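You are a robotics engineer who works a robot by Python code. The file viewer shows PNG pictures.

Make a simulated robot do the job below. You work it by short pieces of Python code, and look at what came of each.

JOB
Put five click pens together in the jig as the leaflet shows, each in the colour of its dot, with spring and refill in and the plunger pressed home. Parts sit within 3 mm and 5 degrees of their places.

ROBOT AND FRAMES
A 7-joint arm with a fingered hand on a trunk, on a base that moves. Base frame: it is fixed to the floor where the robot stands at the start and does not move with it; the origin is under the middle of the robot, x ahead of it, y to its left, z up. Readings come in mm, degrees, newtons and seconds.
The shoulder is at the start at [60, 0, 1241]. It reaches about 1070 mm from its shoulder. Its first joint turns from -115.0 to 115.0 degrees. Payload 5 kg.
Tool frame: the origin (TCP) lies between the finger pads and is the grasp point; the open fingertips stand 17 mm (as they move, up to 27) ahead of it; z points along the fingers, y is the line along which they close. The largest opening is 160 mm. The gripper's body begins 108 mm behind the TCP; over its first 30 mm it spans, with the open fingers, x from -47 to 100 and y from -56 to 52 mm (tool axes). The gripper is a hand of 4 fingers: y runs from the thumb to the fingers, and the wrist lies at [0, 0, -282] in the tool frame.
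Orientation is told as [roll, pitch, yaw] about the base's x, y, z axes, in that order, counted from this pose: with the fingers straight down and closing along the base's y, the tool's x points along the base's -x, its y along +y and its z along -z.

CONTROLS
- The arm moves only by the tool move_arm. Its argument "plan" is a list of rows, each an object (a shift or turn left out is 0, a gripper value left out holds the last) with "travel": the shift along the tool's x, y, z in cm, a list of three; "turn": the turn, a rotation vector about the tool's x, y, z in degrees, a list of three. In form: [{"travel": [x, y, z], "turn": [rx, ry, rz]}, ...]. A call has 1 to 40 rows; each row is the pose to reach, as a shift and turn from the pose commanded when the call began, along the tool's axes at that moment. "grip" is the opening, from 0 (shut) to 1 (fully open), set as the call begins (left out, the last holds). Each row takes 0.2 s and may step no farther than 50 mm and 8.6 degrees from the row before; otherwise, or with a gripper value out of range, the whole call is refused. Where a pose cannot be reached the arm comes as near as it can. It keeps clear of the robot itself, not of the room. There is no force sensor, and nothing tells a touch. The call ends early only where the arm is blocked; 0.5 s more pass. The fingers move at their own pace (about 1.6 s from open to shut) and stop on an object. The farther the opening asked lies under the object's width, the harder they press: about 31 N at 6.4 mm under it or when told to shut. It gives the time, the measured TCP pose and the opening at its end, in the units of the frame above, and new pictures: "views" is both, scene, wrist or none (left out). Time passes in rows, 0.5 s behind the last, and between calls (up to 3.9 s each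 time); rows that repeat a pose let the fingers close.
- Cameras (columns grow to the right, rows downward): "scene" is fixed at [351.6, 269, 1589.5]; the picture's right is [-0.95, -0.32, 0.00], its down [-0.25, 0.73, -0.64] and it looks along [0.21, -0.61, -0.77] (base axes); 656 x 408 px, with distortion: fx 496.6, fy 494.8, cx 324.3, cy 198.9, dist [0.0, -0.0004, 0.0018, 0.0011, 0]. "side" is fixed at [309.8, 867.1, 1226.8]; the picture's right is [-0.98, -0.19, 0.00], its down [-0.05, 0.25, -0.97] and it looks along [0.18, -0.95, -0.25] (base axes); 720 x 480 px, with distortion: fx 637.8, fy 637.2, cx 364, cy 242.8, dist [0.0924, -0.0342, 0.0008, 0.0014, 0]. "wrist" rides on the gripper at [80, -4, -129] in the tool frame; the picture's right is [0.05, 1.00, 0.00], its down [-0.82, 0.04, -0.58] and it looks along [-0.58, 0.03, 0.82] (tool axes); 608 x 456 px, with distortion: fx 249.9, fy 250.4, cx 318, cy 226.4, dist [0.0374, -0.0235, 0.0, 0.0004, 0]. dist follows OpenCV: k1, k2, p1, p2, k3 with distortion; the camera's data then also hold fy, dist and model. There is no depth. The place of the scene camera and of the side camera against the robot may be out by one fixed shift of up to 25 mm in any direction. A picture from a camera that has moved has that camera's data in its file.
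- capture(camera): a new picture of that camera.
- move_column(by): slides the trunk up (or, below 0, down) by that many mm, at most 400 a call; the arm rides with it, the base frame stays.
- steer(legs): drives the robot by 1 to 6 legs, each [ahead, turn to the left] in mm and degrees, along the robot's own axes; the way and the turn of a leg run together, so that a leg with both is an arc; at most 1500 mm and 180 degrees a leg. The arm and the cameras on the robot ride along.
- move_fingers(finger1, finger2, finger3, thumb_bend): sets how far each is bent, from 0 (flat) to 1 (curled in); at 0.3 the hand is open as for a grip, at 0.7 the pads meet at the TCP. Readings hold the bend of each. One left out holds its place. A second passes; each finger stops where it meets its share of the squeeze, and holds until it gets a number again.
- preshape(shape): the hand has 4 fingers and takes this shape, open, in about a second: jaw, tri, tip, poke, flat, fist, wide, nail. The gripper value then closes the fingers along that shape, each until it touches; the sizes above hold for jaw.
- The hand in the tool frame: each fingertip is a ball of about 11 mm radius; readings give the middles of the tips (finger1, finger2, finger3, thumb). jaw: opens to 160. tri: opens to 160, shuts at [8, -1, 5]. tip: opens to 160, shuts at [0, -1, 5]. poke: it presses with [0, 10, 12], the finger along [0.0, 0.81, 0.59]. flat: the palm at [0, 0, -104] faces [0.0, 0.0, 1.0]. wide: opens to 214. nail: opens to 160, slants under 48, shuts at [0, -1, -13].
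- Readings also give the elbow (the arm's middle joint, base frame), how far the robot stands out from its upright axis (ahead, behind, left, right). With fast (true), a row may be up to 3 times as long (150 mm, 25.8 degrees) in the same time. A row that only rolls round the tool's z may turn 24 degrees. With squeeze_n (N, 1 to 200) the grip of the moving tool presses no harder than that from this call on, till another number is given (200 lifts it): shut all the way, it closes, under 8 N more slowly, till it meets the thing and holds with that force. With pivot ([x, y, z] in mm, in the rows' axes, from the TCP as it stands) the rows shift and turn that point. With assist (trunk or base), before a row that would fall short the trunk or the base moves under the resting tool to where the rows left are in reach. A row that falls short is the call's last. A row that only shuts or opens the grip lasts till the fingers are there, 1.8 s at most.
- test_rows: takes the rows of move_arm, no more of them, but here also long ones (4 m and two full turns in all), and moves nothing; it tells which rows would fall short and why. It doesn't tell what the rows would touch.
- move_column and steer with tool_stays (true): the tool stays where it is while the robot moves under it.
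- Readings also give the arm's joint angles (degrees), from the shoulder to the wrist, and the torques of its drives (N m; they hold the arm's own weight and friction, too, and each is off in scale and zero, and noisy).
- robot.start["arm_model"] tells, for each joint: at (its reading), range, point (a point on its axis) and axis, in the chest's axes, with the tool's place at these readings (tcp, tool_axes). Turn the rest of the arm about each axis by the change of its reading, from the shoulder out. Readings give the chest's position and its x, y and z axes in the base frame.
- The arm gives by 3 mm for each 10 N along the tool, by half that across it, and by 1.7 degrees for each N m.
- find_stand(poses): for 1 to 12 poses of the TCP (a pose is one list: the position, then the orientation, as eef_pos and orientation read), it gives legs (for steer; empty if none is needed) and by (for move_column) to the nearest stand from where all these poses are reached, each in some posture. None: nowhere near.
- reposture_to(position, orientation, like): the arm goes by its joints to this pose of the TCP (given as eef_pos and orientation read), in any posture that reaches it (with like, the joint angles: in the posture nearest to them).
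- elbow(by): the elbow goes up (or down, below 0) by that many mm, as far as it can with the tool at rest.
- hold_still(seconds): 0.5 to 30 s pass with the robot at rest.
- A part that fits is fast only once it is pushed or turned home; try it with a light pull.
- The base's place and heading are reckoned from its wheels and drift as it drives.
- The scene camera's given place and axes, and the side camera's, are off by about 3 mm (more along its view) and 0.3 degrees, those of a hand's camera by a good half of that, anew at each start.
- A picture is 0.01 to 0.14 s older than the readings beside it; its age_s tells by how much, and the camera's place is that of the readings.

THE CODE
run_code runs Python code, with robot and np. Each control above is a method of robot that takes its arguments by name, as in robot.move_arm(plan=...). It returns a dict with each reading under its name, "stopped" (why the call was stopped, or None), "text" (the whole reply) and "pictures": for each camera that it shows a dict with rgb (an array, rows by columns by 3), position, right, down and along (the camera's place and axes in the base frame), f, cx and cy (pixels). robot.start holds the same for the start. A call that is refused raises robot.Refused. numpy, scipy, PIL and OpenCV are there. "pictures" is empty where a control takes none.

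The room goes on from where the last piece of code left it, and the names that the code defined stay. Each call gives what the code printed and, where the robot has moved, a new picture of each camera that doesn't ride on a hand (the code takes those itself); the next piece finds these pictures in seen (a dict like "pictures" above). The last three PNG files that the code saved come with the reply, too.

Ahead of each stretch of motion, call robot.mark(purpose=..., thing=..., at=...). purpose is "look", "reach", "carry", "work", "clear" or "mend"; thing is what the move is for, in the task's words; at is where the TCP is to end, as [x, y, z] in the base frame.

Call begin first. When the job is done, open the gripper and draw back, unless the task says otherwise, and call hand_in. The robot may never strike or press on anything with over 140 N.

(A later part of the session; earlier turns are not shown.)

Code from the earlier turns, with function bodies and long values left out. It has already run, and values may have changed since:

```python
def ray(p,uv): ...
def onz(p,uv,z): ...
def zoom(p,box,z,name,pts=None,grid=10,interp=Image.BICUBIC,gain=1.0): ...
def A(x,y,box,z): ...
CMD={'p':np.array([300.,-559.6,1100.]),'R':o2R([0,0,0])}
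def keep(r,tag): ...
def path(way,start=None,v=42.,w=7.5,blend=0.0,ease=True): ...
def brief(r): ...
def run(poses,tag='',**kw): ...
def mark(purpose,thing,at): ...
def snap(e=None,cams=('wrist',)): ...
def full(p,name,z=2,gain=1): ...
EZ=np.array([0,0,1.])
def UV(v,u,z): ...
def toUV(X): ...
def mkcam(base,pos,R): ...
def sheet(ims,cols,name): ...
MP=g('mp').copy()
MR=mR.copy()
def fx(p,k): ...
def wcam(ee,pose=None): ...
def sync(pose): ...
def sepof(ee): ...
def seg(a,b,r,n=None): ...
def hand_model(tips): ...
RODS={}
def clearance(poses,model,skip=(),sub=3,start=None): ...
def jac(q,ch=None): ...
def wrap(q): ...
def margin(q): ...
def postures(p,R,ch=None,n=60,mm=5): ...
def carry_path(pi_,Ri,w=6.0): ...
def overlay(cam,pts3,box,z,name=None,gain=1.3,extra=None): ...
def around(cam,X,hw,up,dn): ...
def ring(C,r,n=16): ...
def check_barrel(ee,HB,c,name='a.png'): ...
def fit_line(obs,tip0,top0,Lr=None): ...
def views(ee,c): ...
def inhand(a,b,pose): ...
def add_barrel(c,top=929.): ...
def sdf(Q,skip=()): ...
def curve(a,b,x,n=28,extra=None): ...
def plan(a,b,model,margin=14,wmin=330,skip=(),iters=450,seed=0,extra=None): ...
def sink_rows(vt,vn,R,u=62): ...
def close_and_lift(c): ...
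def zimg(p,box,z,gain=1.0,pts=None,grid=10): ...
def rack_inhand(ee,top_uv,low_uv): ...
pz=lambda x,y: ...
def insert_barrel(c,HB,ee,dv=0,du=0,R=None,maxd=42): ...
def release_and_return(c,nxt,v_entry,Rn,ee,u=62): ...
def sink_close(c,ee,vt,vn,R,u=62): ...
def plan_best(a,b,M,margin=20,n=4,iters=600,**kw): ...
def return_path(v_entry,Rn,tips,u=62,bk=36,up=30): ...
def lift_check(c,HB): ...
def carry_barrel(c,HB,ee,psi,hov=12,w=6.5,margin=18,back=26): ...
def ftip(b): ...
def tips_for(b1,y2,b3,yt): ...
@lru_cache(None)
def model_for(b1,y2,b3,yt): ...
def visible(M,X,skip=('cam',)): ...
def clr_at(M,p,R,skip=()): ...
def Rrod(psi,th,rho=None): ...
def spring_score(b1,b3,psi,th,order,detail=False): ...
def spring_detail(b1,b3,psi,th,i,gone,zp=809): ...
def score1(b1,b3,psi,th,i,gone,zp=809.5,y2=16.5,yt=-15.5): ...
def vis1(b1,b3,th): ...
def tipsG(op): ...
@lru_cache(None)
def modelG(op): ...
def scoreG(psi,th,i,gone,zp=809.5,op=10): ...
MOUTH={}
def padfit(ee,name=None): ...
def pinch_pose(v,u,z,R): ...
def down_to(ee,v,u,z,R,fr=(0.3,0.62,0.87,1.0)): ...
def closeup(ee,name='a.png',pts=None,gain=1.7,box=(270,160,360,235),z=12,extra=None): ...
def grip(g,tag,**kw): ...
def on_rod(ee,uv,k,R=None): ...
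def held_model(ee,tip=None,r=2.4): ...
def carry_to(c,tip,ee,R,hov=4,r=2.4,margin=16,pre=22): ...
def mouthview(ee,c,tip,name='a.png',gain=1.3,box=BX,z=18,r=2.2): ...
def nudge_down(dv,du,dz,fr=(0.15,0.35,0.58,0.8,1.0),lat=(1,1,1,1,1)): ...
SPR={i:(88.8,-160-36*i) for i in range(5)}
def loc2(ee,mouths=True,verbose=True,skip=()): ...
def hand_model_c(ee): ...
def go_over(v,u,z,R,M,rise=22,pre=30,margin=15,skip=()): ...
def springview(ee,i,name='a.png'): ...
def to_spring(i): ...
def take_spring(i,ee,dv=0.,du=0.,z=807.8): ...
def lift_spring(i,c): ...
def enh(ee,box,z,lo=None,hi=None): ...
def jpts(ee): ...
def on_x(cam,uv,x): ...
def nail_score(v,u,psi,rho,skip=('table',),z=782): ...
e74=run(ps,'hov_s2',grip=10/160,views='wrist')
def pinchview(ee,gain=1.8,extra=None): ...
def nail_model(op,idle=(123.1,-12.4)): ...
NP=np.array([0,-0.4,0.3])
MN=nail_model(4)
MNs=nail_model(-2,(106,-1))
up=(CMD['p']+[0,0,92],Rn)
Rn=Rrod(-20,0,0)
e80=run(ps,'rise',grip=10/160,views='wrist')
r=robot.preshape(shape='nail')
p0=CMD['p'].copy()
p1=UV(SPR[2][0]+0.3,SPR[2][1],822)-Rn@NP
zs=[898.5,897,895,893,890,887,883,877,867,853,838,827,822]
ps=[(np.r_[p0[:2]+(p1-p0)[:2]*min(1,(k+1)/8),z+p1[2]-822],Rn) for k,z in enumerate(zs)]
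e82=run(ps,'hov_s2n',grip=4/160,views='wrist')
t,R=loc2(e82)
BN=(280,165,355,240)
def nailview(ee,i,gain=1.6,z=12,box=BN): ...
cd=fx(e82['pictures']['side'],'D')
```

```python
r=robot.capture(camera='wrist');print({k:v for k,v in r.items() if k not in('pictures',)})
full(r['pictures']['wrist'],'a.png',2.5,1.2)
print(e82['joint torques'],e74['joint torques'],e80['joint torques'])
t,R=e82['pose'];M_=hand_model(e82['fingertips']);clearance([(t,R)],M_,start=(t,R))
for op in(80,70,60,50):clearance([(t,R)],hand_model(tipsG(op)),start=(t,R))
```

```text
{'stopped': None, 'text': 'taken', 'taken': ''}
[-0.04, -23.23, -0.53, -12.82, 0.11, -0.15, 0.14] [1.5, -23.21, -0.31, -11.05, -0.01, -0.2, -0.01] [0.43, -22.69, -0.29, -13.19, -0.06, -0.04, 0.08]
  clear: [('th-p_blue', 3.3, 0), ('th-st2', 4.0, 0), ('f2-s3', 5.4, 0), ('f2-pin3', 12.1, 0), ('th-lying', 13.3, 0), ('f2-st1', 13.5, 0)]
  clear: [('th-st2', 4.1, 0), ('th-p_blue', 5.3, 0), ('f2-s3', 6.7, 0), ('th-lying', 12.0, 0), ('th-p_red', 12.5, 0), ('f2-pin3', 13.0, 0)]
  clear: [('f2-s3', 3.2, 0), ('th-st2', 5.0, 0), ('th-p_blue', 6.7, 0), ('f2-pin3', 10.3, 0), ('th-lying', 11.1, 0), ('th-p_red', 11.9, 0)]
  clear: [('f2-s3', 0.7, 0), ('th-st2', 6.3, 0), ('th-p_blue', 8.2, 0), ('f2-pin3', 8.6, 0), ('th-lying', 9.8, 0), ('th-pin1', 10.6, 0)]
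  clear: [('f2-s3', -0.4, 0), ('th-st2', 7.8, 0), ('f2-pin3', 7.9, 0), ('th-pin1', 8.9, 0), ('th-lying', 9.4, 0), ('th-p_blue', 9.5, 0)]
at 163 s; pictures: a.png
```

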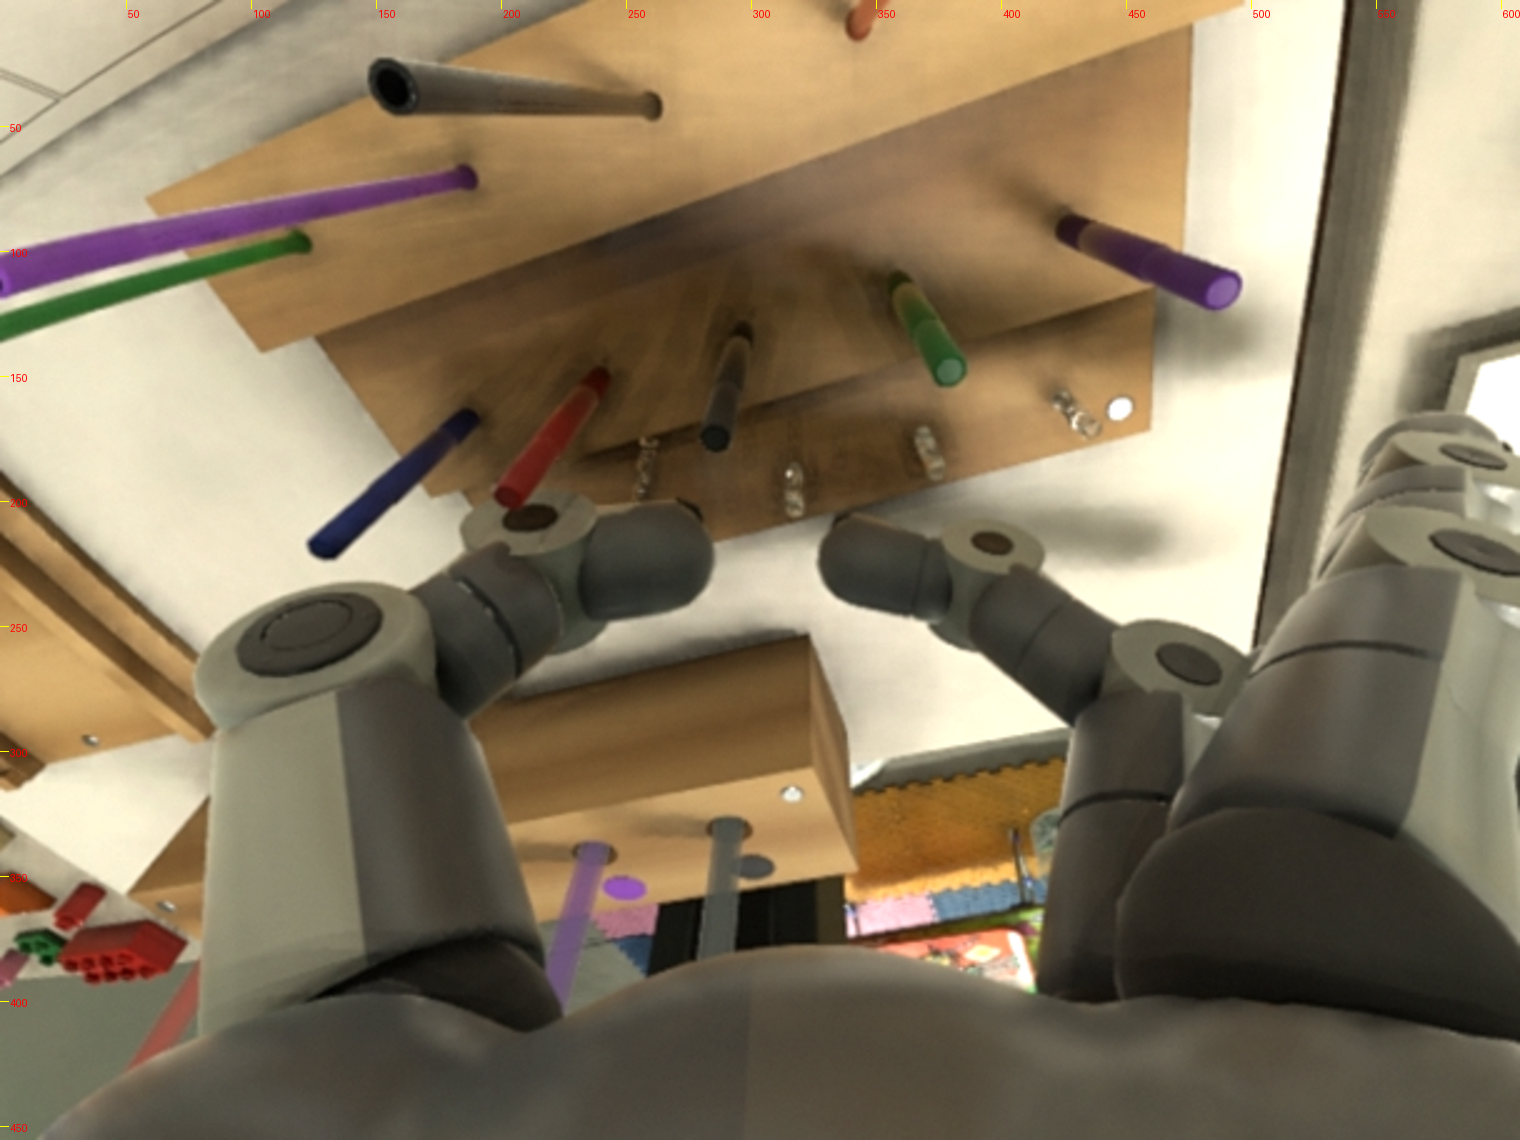

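```python
e82b=dict(e82);e82b['pictures']={};snap(e82b,('wrist','side'));cd=fx(e82b['pictures']['side'],'D')
sheet([nailview(e82b,2),overlay(cd,[t+R@NP],around(cd,t,40,55,20),11)],2,'a.png')
```

```text
at 164 s; pictures: a.png
```

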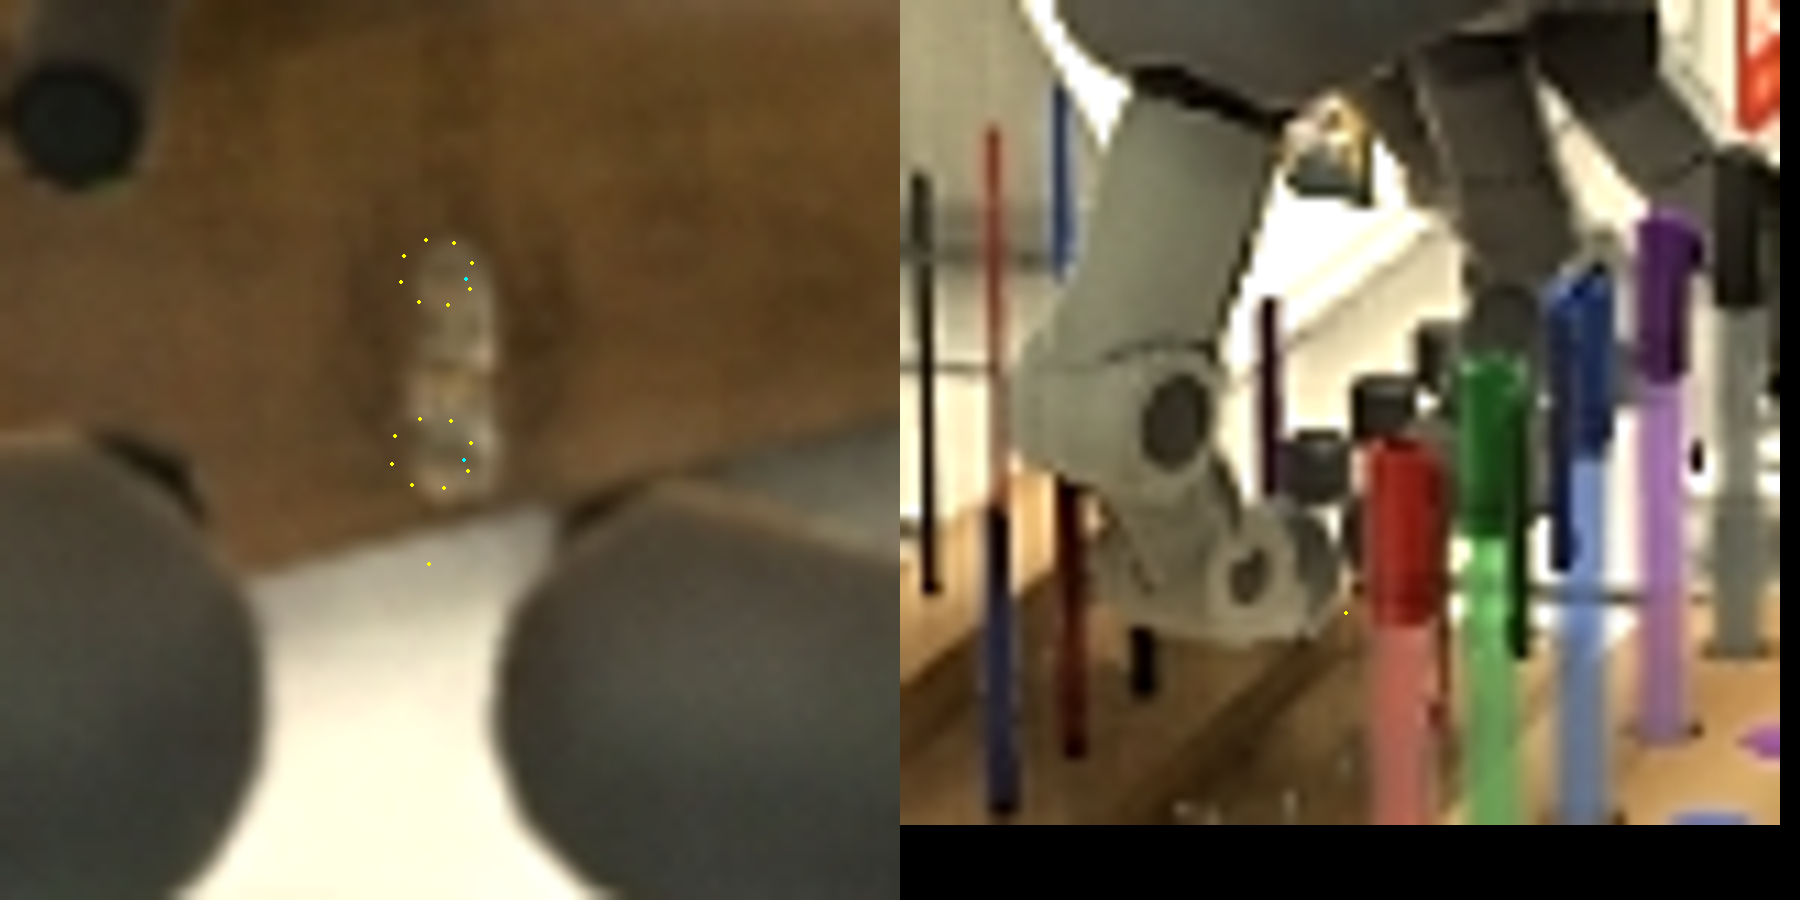

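```python
e82c=dict(e82);e82c['pictures']={};snap(e82c,('wrist','side'));cd=fx(e82c['pictures']['side'],'D')
sheet([nailview(e82c,2),overlay(cd,[t+R@NP],around(cd,t,40,55,20),11)],2,'a.png')
```

```text
at 164 s; pictures: a.png
```

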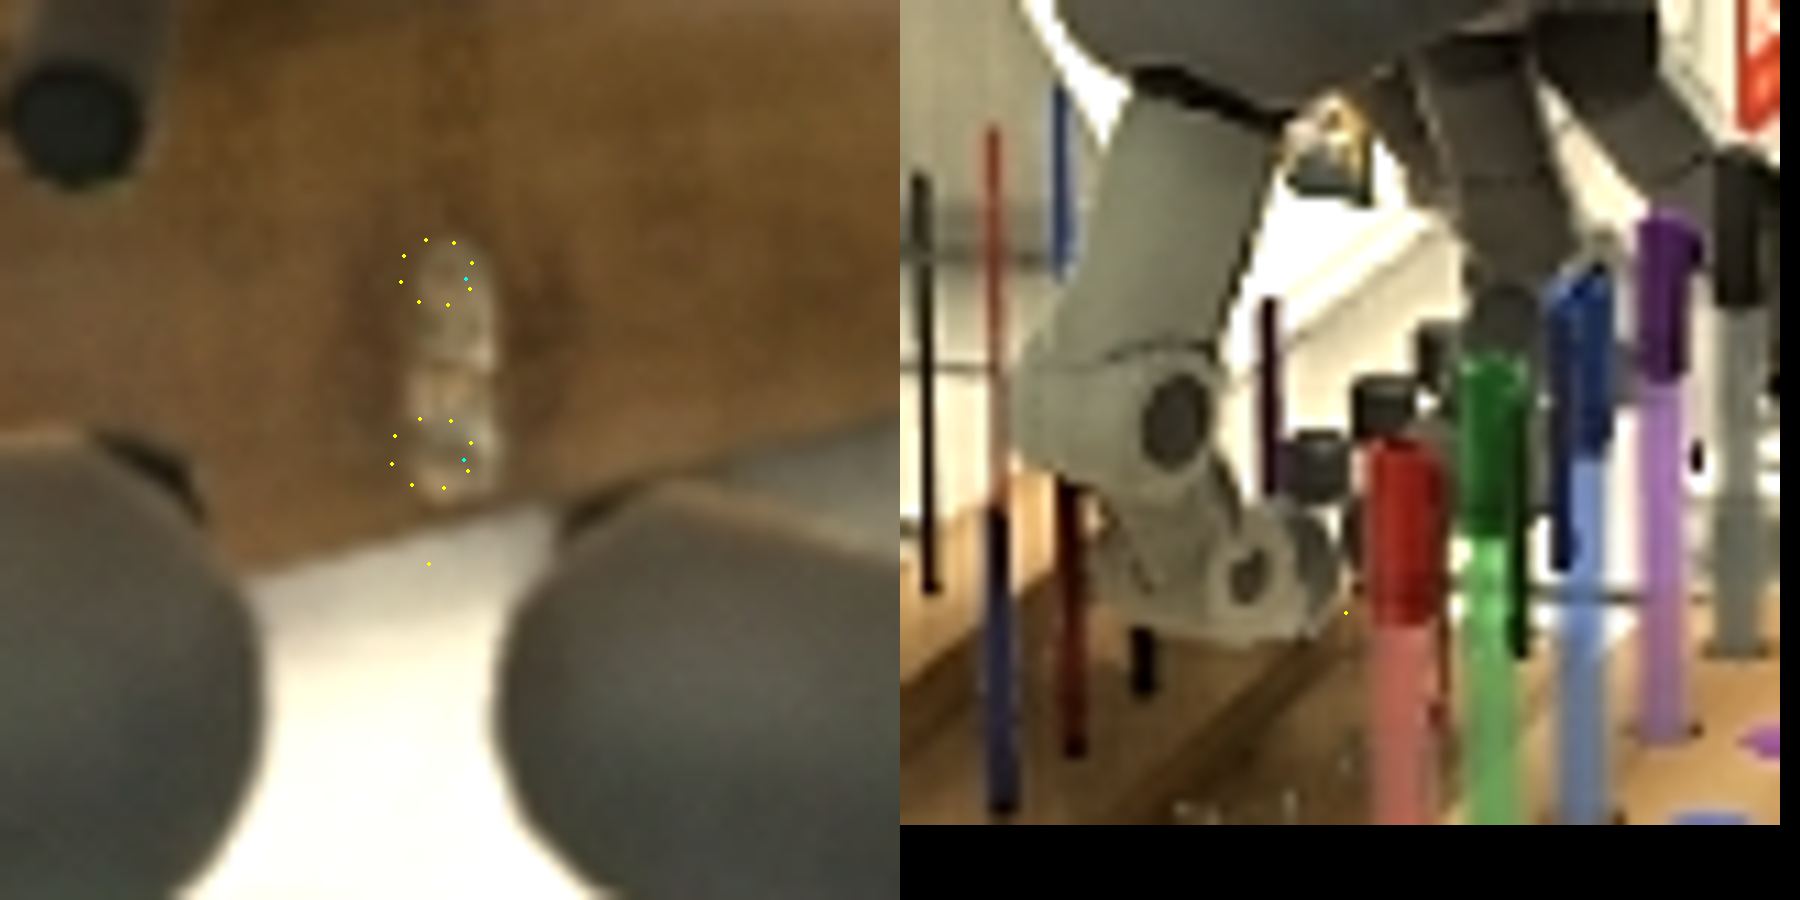

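```python
def down_n(ee,v,u,z,R,fr=(0.3,0.62,0.87,1.0)):
    sync(ee['pose']);p0=CMD['p'].copy();p1=UV(v,u,z)-R@NP
    return [(np.r_[p0[:2]+(p1-p0)[:2]*min(1,f*2),p0[2]+(p1-p0)[2]*f],R) for f in fr]
e83=run(down_n(e82,89.0,-231.7,807.4,Rn),'down_s2n',squeeze_n=4,views='wrist');t,R=loc2(e83);print('nail point',np.round(toUV(t+R@NP)-[*SPR[2],0],2))
snap(e83,('side',));cd=fx(e83['pictures']['side'],'D')
sheet([nailview(e83,2,gain=2.0),overlay(cd,[t+R@NP],around(cd,t,40,55,20),11)],2,'a.png')
```

```text
t 165.2 pos [589.7, -347.2, 807.7] ori [0.1, 0.0, 154.0] w 4.1 stop None | cmd [ 590.5 -347.2  807.7] dR 0.27
   tips [[29.6, 124.2, -14.1], [-0.3, 12.7, -12.2], [-30.6, 125.4, -15.1], [-0.6, -15.3, -13.9]] bend [0.01, 0.73, 0.02, 0.85] q [26.5, 63.6, -10.2, 79.4, 3.0, 44.6, 61.8]
  used ['p_blue', 'p_red', 'p_black', 'p_green', 'p_purple']
  fix [ 1.11 -0.91 -0.72] [ 0.02  0.02 -0.02] [] res 0.6 vs cmd [ 0.1 -1.3  0.2]
nail point [  0.31  -0.95 807.55]
at 165 s; pictures: scene, side, a.png
```

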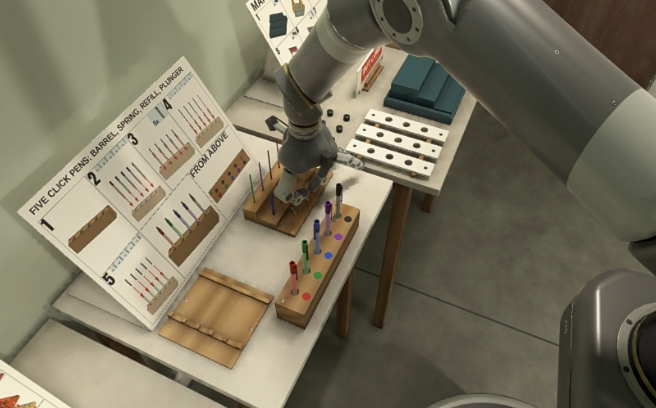

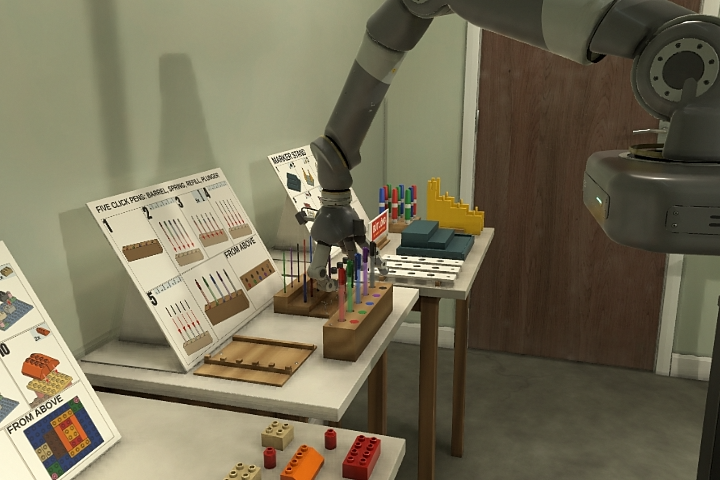

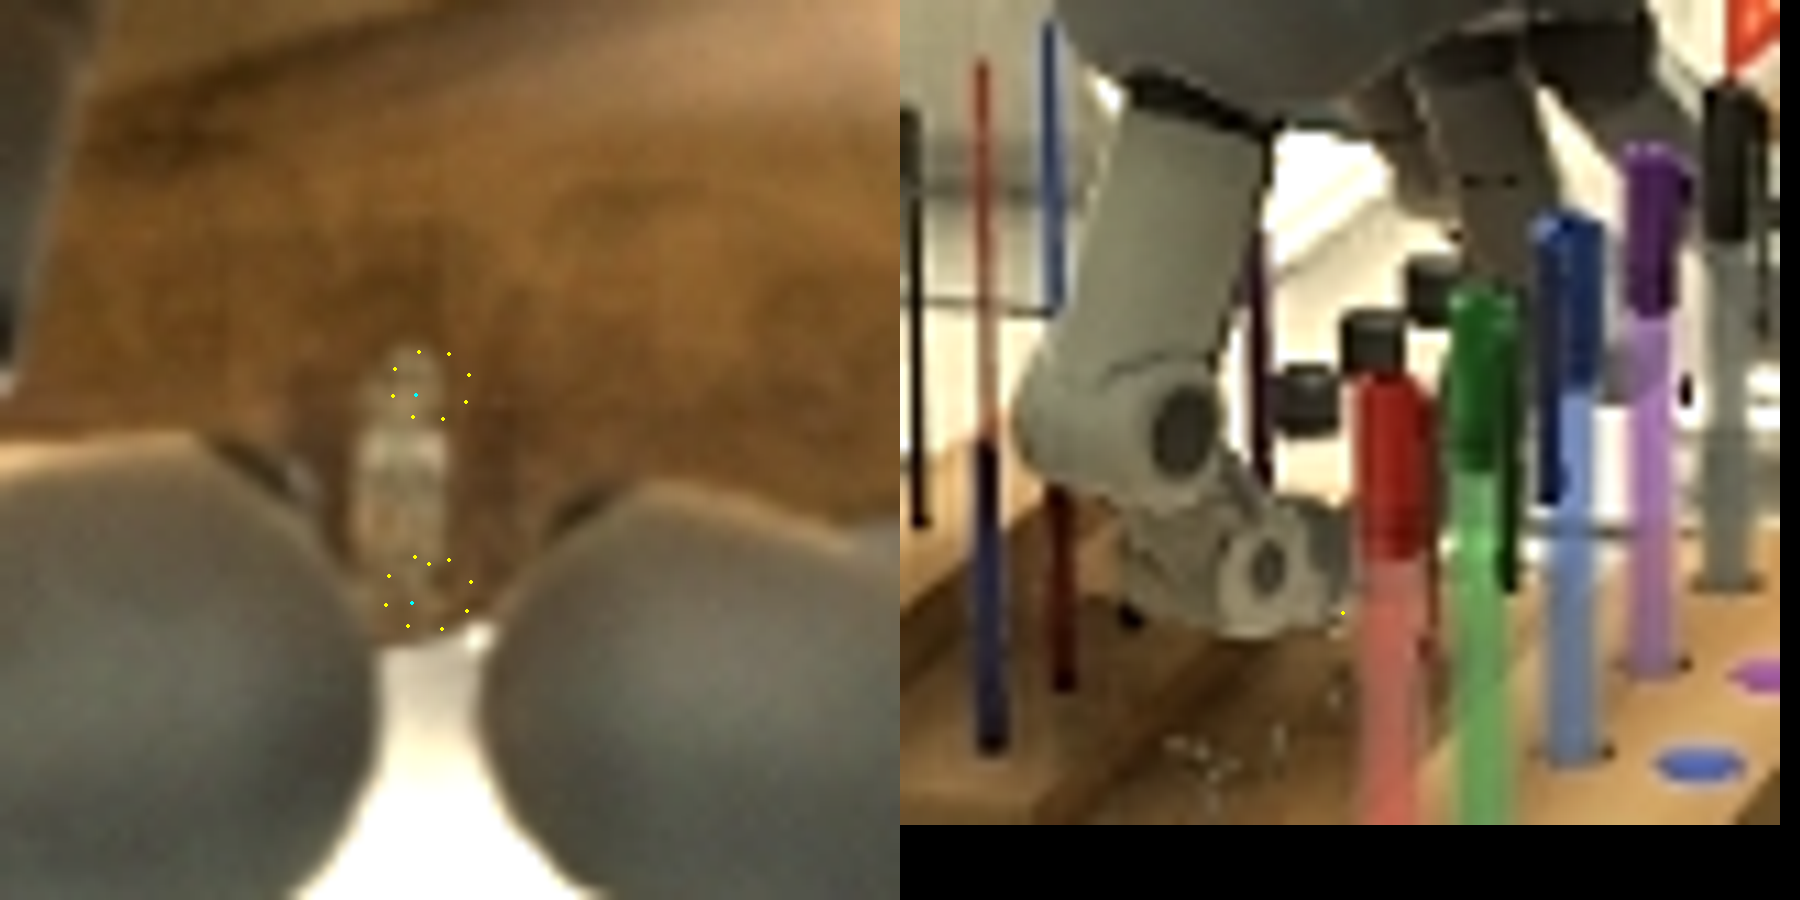

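```python
e84=grip(0,'close_s2n',squeeze_n=4,views='wrist');t,R=loc2(e84);print('sep',sepof(e84))
b=(296,184,336,226)
sheet([enh(e,b,16,lo=15,hi=160) for e in(e83,e84)],2,'a.png')
```

```text
t 165.9 pos [589.7, -346.9, 807.8] ori [0.1, 0.0, 154.0] w 0.1 stop None | cmd [ 590.5 -347.2  807.7] dR 0.27
   tips [[30.2, 121.1, -12.2], [-0.1, 9.8, -10.5], [-29.9, 122.2, -12.7], [0.5, -12.4, -14.6]] bend [0.03, 0.75, 0.04, 0.84] q [26.5, 63.5, -10.2, 79.4, 3.0, 44.5, 61.8]
  used ['p_blue', 'p_red', 'p_black', 'p_green', 'p_purple']
  fix [ 1.1  -0.96 -0.76] [ 0.01  0.02 -0.01] [] res 1.0 vs cmd [ 0.1 -1.   0.2]
sep 22.583400983908515
at 166 s; pictures: scene, side, a.png
```

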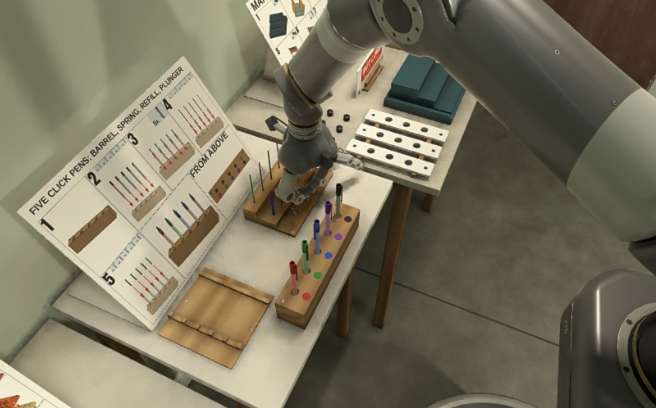

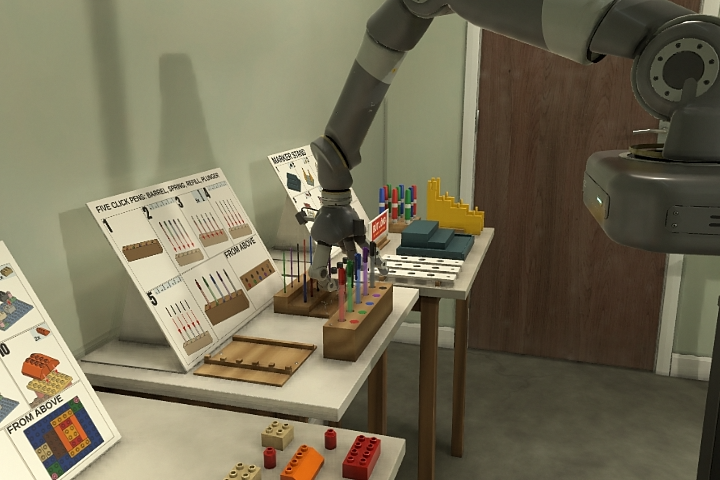

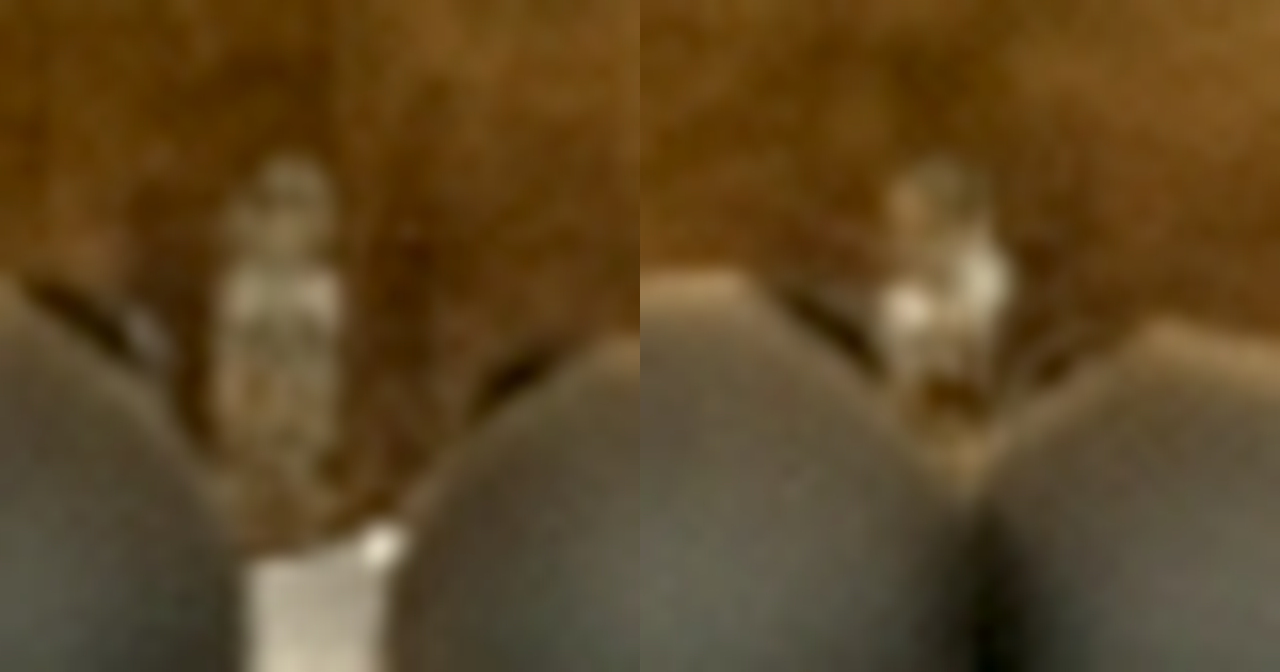

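```python
e84b={'pictures':{'wrist':robot.capture(camera='wrist')['pictures']['wrist']}}
mark('carry','spring',MOUTH['green']+[0,0,6])
e85=run([(CMD['p']+[0,0,z],CMD['R']) for z in(0.5,1.5,3.5,6)],'try_s2n',views='wrist');t,R=loc2(e85);print('sep',sepof(e85),np.round(toUV(t+R@NP)-[*SPR[2],0],2))
sheet([enh(e,b,16,lo=15,hi=160) for e in(e84,e84b,e85)],3,'a.png')
```

```text
t 167.2 pos [590.6, -348.7, 814.3] ori [0.1, 0.0, 154.0] w 0.1 stop None | cmd [ 590.5 -347.2  813.7] dR 0.27
   tips [[29.7, 109.4, -2.5], [-0.1, 9.8, -10.5], [-30.2, 105.2, -1.5], [0.5, -12.4, -14.6]] bend [0.14, 0.75, 0.18, 0.85] q [26.4, 62.9, -10.3, 79.6, 2.8, 45.2, 61.7]
  used ['p_blue', 'p_red', 'p_black', 'p_green', 'p_purple']
  fix [ 0.42 -0.52  0.22] [ 0.    0.   -0.03] [] res 1.1 vs cmd [ 0.8 -1.2  0.6]
sep 22.583400983908515 [  0.99  -0.93 814.03]
at 167 s; pictures: scene, side, a.png
```

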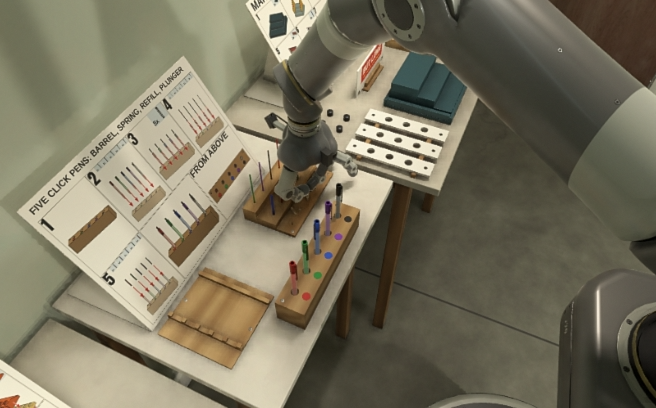

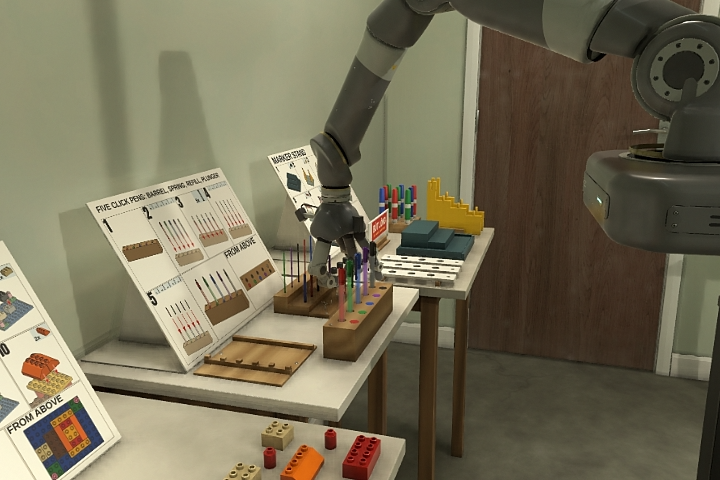

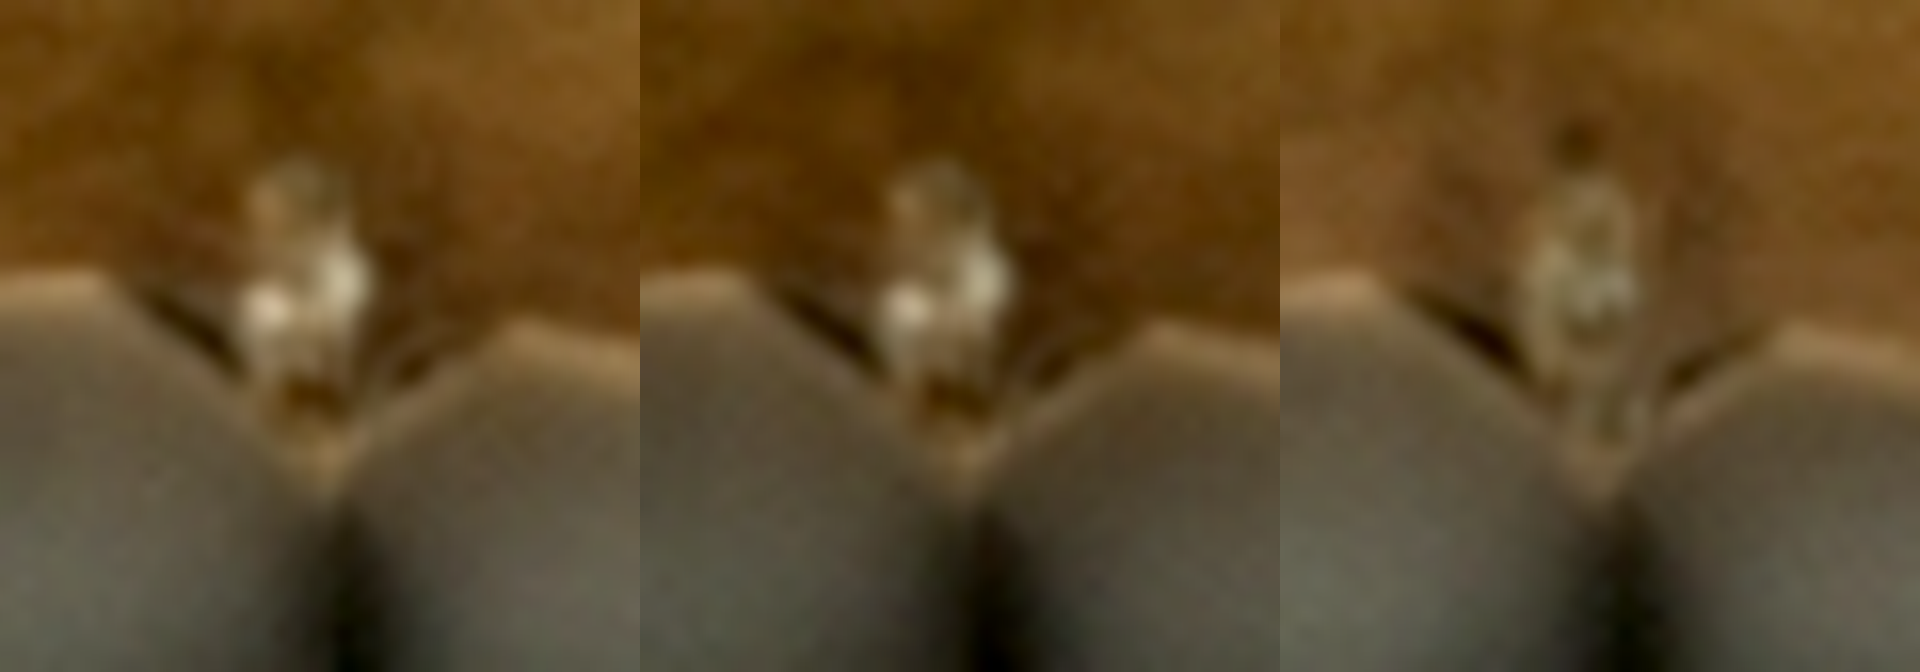

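```python
e86=run([(CMD['p']+[0,0,z],CMD['R']) for z in(2,5,10,20,36,52,62)],'lift_s2n',views='wrist');t,R=loc2(e86);print('sep',sepof(e86));RODS.pop('s2',None)
BL=(290,175,340,225)
I1=overlay(wcam(e86),np.r_[[t+R@NP],ring(t+R@NP-EZ*19,2.2,8)],BL,16,None,gain=1.25)
sheet([I1,zimg(e86['pictures']['wrist'],(250,110,380,230),7,gain=1.2,grid=0)],2,'a.png')
```

```text
t 169.1 pos [588.7, -347.1, 876.9] ori [0.2, 0.0, 153.9] w 0.1 stop None | cmd [ 590.5 -347.2  875.7] dR 0.40
   tips [[30.8, 105.4, -0.8], [-0.1, 9.8, -10.5], [-30.2, 105.2, -1.5], [0.5, -12.4, -14.6]] bend [0.18, 0.75, 0.18, 0.85] q [26.2, 55.9, -10.4, 82.8, -0.4, 49.4, 61.6]
  used ['p_blue', 'p_black', 'p_purple']
  fix [ 0.9   0.02 -0.12] [ 0.01 -0.    0.02] [] res 0.8 vs cmd [-1.  -0.3  0.6]
sep 22.583400983908515
at 169 s; pictures: scene, side, a.png
```

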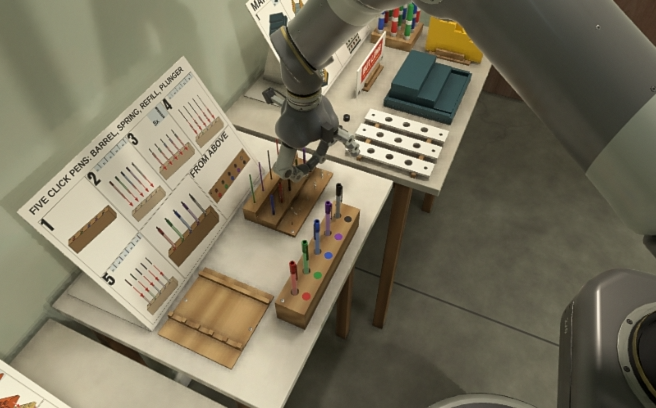

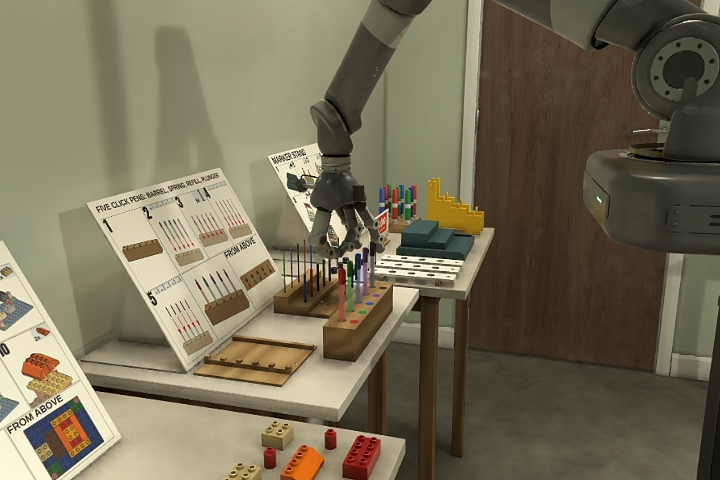

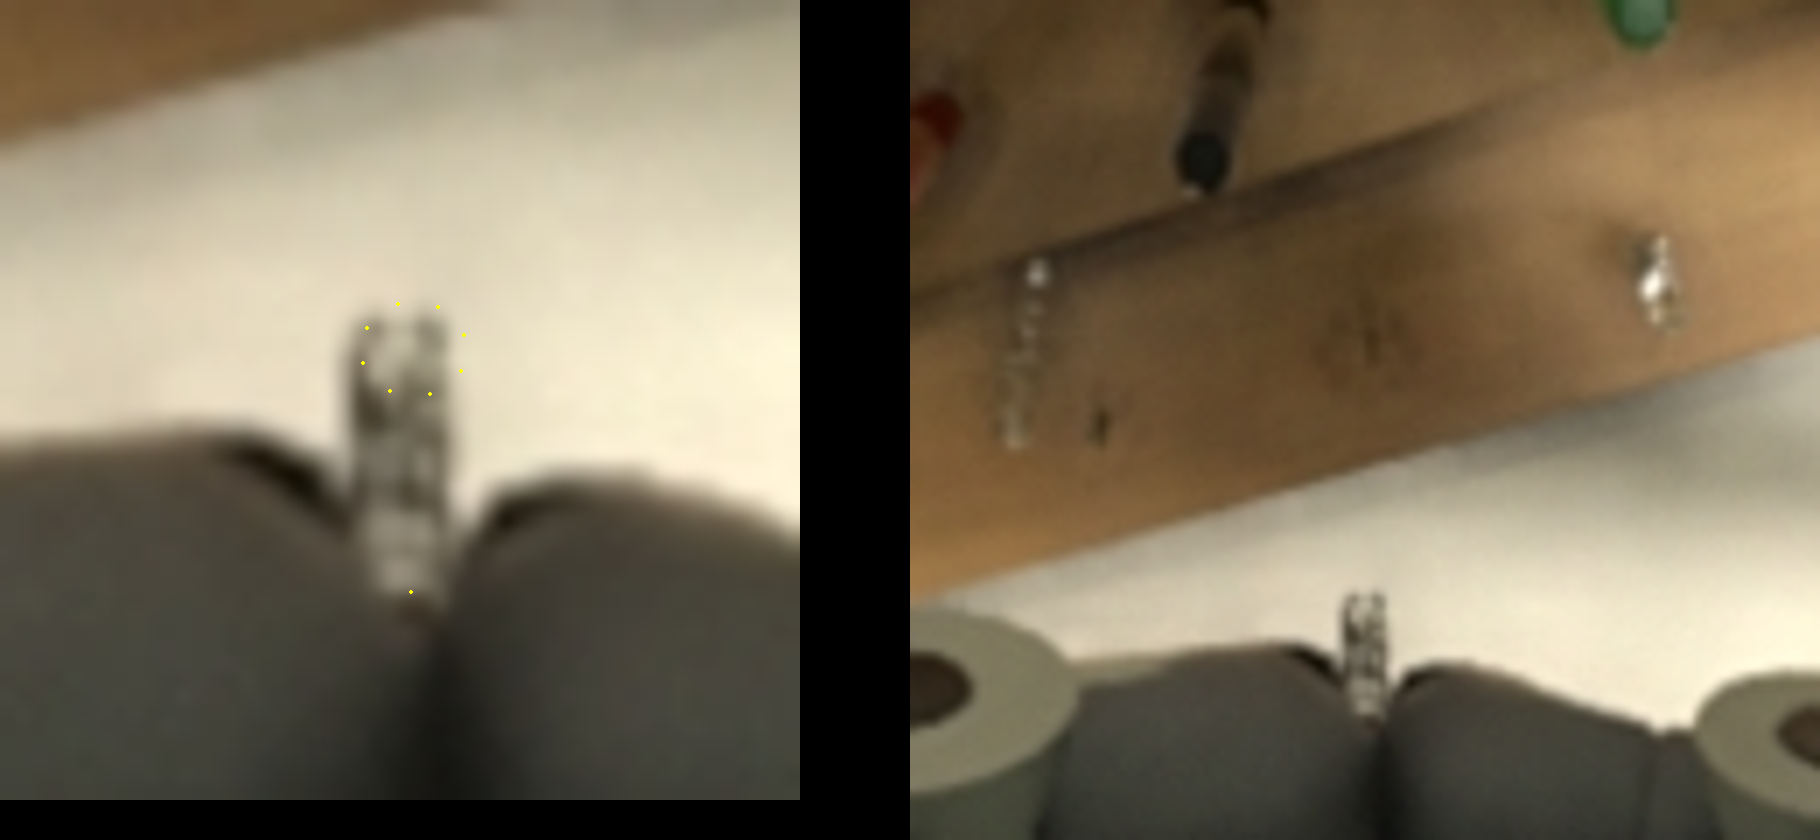

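```python
def on_rod(ee,uv,k,P0=None):
    P0=NP if P0 is None else P0
    ct=mkcam(ee['pictures']['wrist'],MP,MR);o,v=ray(ct,uv);b=(o-P0)@v;c=(o-P0)@(o-P0)-k*k
    return o+v*(-b+np.sqrt(b*b-c))
TIP=on_rod(e86,A(398,352,BL,16),19.0);print(TIP)
def held_model(ee,tip=None,r=2.2):
    M=dict(MNs)
    if tip is not None:M['part']=np.array(seg(NP,tip+(NP-tip)/np.linalg.norm(NP-tip)*r,r))
    return M
ps,cl_,ok=carry_to('green',TIP,e86,Rn,hov=5.5)
for c in('green','blue','purple','black'):
    p=MOUTH[c]-[0,0,9]-Rn@TIP;clearance([(p,Rn)],MNs,start=(p+[0,0,15],Rn))
if ok and cl_>9:
    e87=run(ps,'hov_green',views='wrist');t,R=loc2(e87,skip=('green',));print('tip',np.round(toUV(t+R@TIP)-toUV(MOUTH['green']),2),sepof(e87))
    BX=(290,170,342,222);mouthview(e87,'green',TIP,gain=1.6,box=BX)
```

```text
[-0.14934598 -1.11275609 19.28603894]
  best len 229 clr 15.8 wrist 486
10
  clear: [('part-clip_blue', 15.7, 5), ('part-b_green', 16.5, 7), ('part-clip_green', 16.5, 7), ('f1-clip_black', 18.2, 5), ('part-b_blue', 18.3, 5), ('f3-clip_black', 18.4, 4)]
every row is in reach
  clear: [('f1-clip_purple', 5.6, 0), ('f1-b_purple', 7.6, 0), ('nails-b_green', 9.6, 0), ('nails-clip_green', 9.6, 0), ('f2-clip_green', 12.2, 0), ('th-clip_green', 12.2, 0)]
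  clear: [('f1-clip_black', 6.2, 0), ('f1-b_black', 8.4, 0), ('nails-b_blue', 9.4, 0), ('nails-clip_blue', 9.4, 0), ('th-clip_blue', 11.8, 0), ('f2-clip_blue', 12.1, 0)]
  clear: [('nails-b_purple', 9.8, 0), ('nails-clip_purple', 9.8, 0), ('th-clip_purple', 12.3, 0), ('f2-clip_purple', 12.4, 0), ('f2-b_purple', 12.7, 0), ('th-b_purple', 12.9, 0)]
  clear: [('nails-b_black', 9.8, 0), ('nails-clip_black', 9.8, 0), ('th-clip_black', 12.2, 0), ('f2-clip_black', 12.4, 0), ('f2-b_black', 12.8, 0), ('th-b_black', 12.8, 0)]
t 171.5 pos [522.0, -152.0, 953.4] ori [0.1, -0.1, 154.0] w 0.1 stop None | cmd [ 520.7 -153.3  953.6] dR 0.29
   tips [[30.8, 105.4, -0.8], [-0.1, 9.8, -10.5], [-30.2, 105.2, -1.5], [0.5, -12.4, -14.6]] bend [0.18, 0.75, 0.18, 0.85] q [7.0, 33.0, -13.2, 114.7, 2.7, 39.2, 77.1]
  used ['d_red', 'd_black', 'm_black']
  fix [ 0.35 -1.15  0.62] [-0.01  0.04  0.02] [] res 1.2 vs cmd [2.  0.2 0.2]
tip [1.91 0.18 5.73] 22.583400983908515
at 171 s; pictures: scene, side, a.png
```

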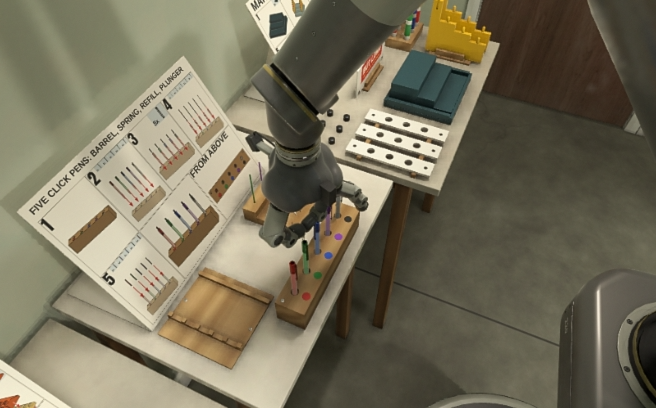

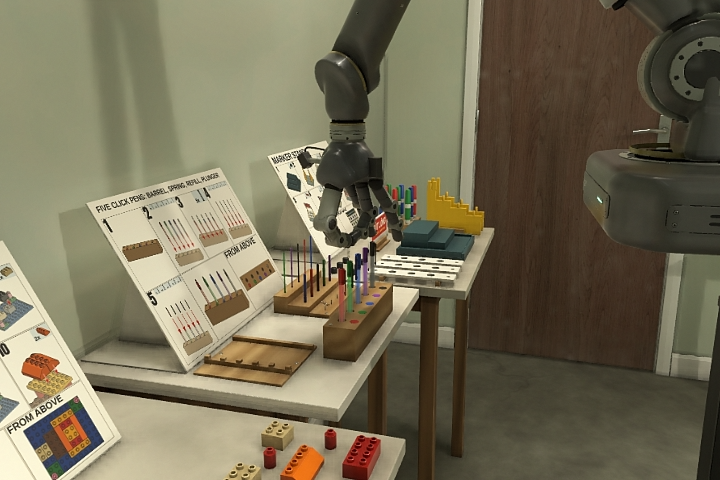

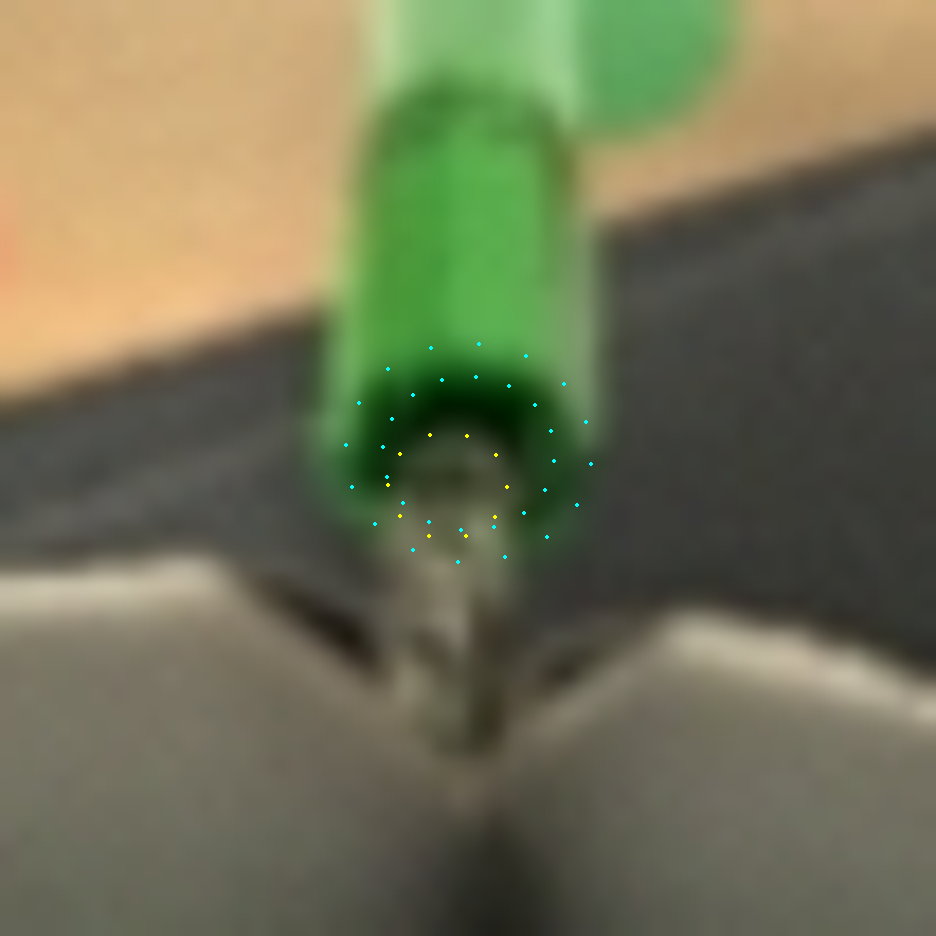

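```python
def offs(ee,c,mouth_px,tip_px,k=19.0,box=None,z=18):
    box=box or BX;t,R=ee['pose'];m=onz(wcam(ee),A(*mouth_px,box,z),MOUTH[c][2]);T_=on_rod(ee,A(*tip_px,box,z),k)
    d=toUV(t+R@T_)-toUV(m);print('tip-mouth',np.round(d,2),'mouth shift',np.round(toUV(m)-toUV(MOUTH[c]),2));return d,T_
d,TIP=offs(e87,'green',(459,459),(449,483))
e88=run(nudge_down(-d[0],-d[1],3.3,fr=(0.3,0.65,1),lat=(0.6,1,1)),'near_green',views='wrist');t,R=loc2(e88,skip=('green',));print('tip',np.round(toUV(t+R@TIP)-toUV(MOUTH['green']),2))
mouthview(e88,'green',TIP,gain=1.9,box=BX)
```

```text
tip-mouth [ 2.09 -0.31  5.73] mouth shift [-0.08  0.41  0.  ]
t 172.3 pos [519.7, -151.3, 949.3] ori [0.1, 0.0, 154.0] w 0.1 stop None | cmd [ 518.7 -152.7  950.3] dR 0.27
   tips [[30.8, 105.4, -0.8], [-0.1, 9.8, -10.5], [-30.2, 105.2, -1.5], [0.5, -12.4, -14.6]] bend [0.18, 0.75, 0.18, 0.85] q [7.0, 33.1, -13.1, 115.2, 3.0, 38.4, 77.1]
  used ['d_red', 'd_purple', 'd_black', 'm_blue', 'm_black']
  fix [ 0.15 -1.38 -0.06] [0.02 0.15 0.01] [] res 2.0 vs cmd [1.8 0.5 0.1]
tip [-0.28  0.74  2.31]
at 172 s; pictures: scene, side, a.png
```

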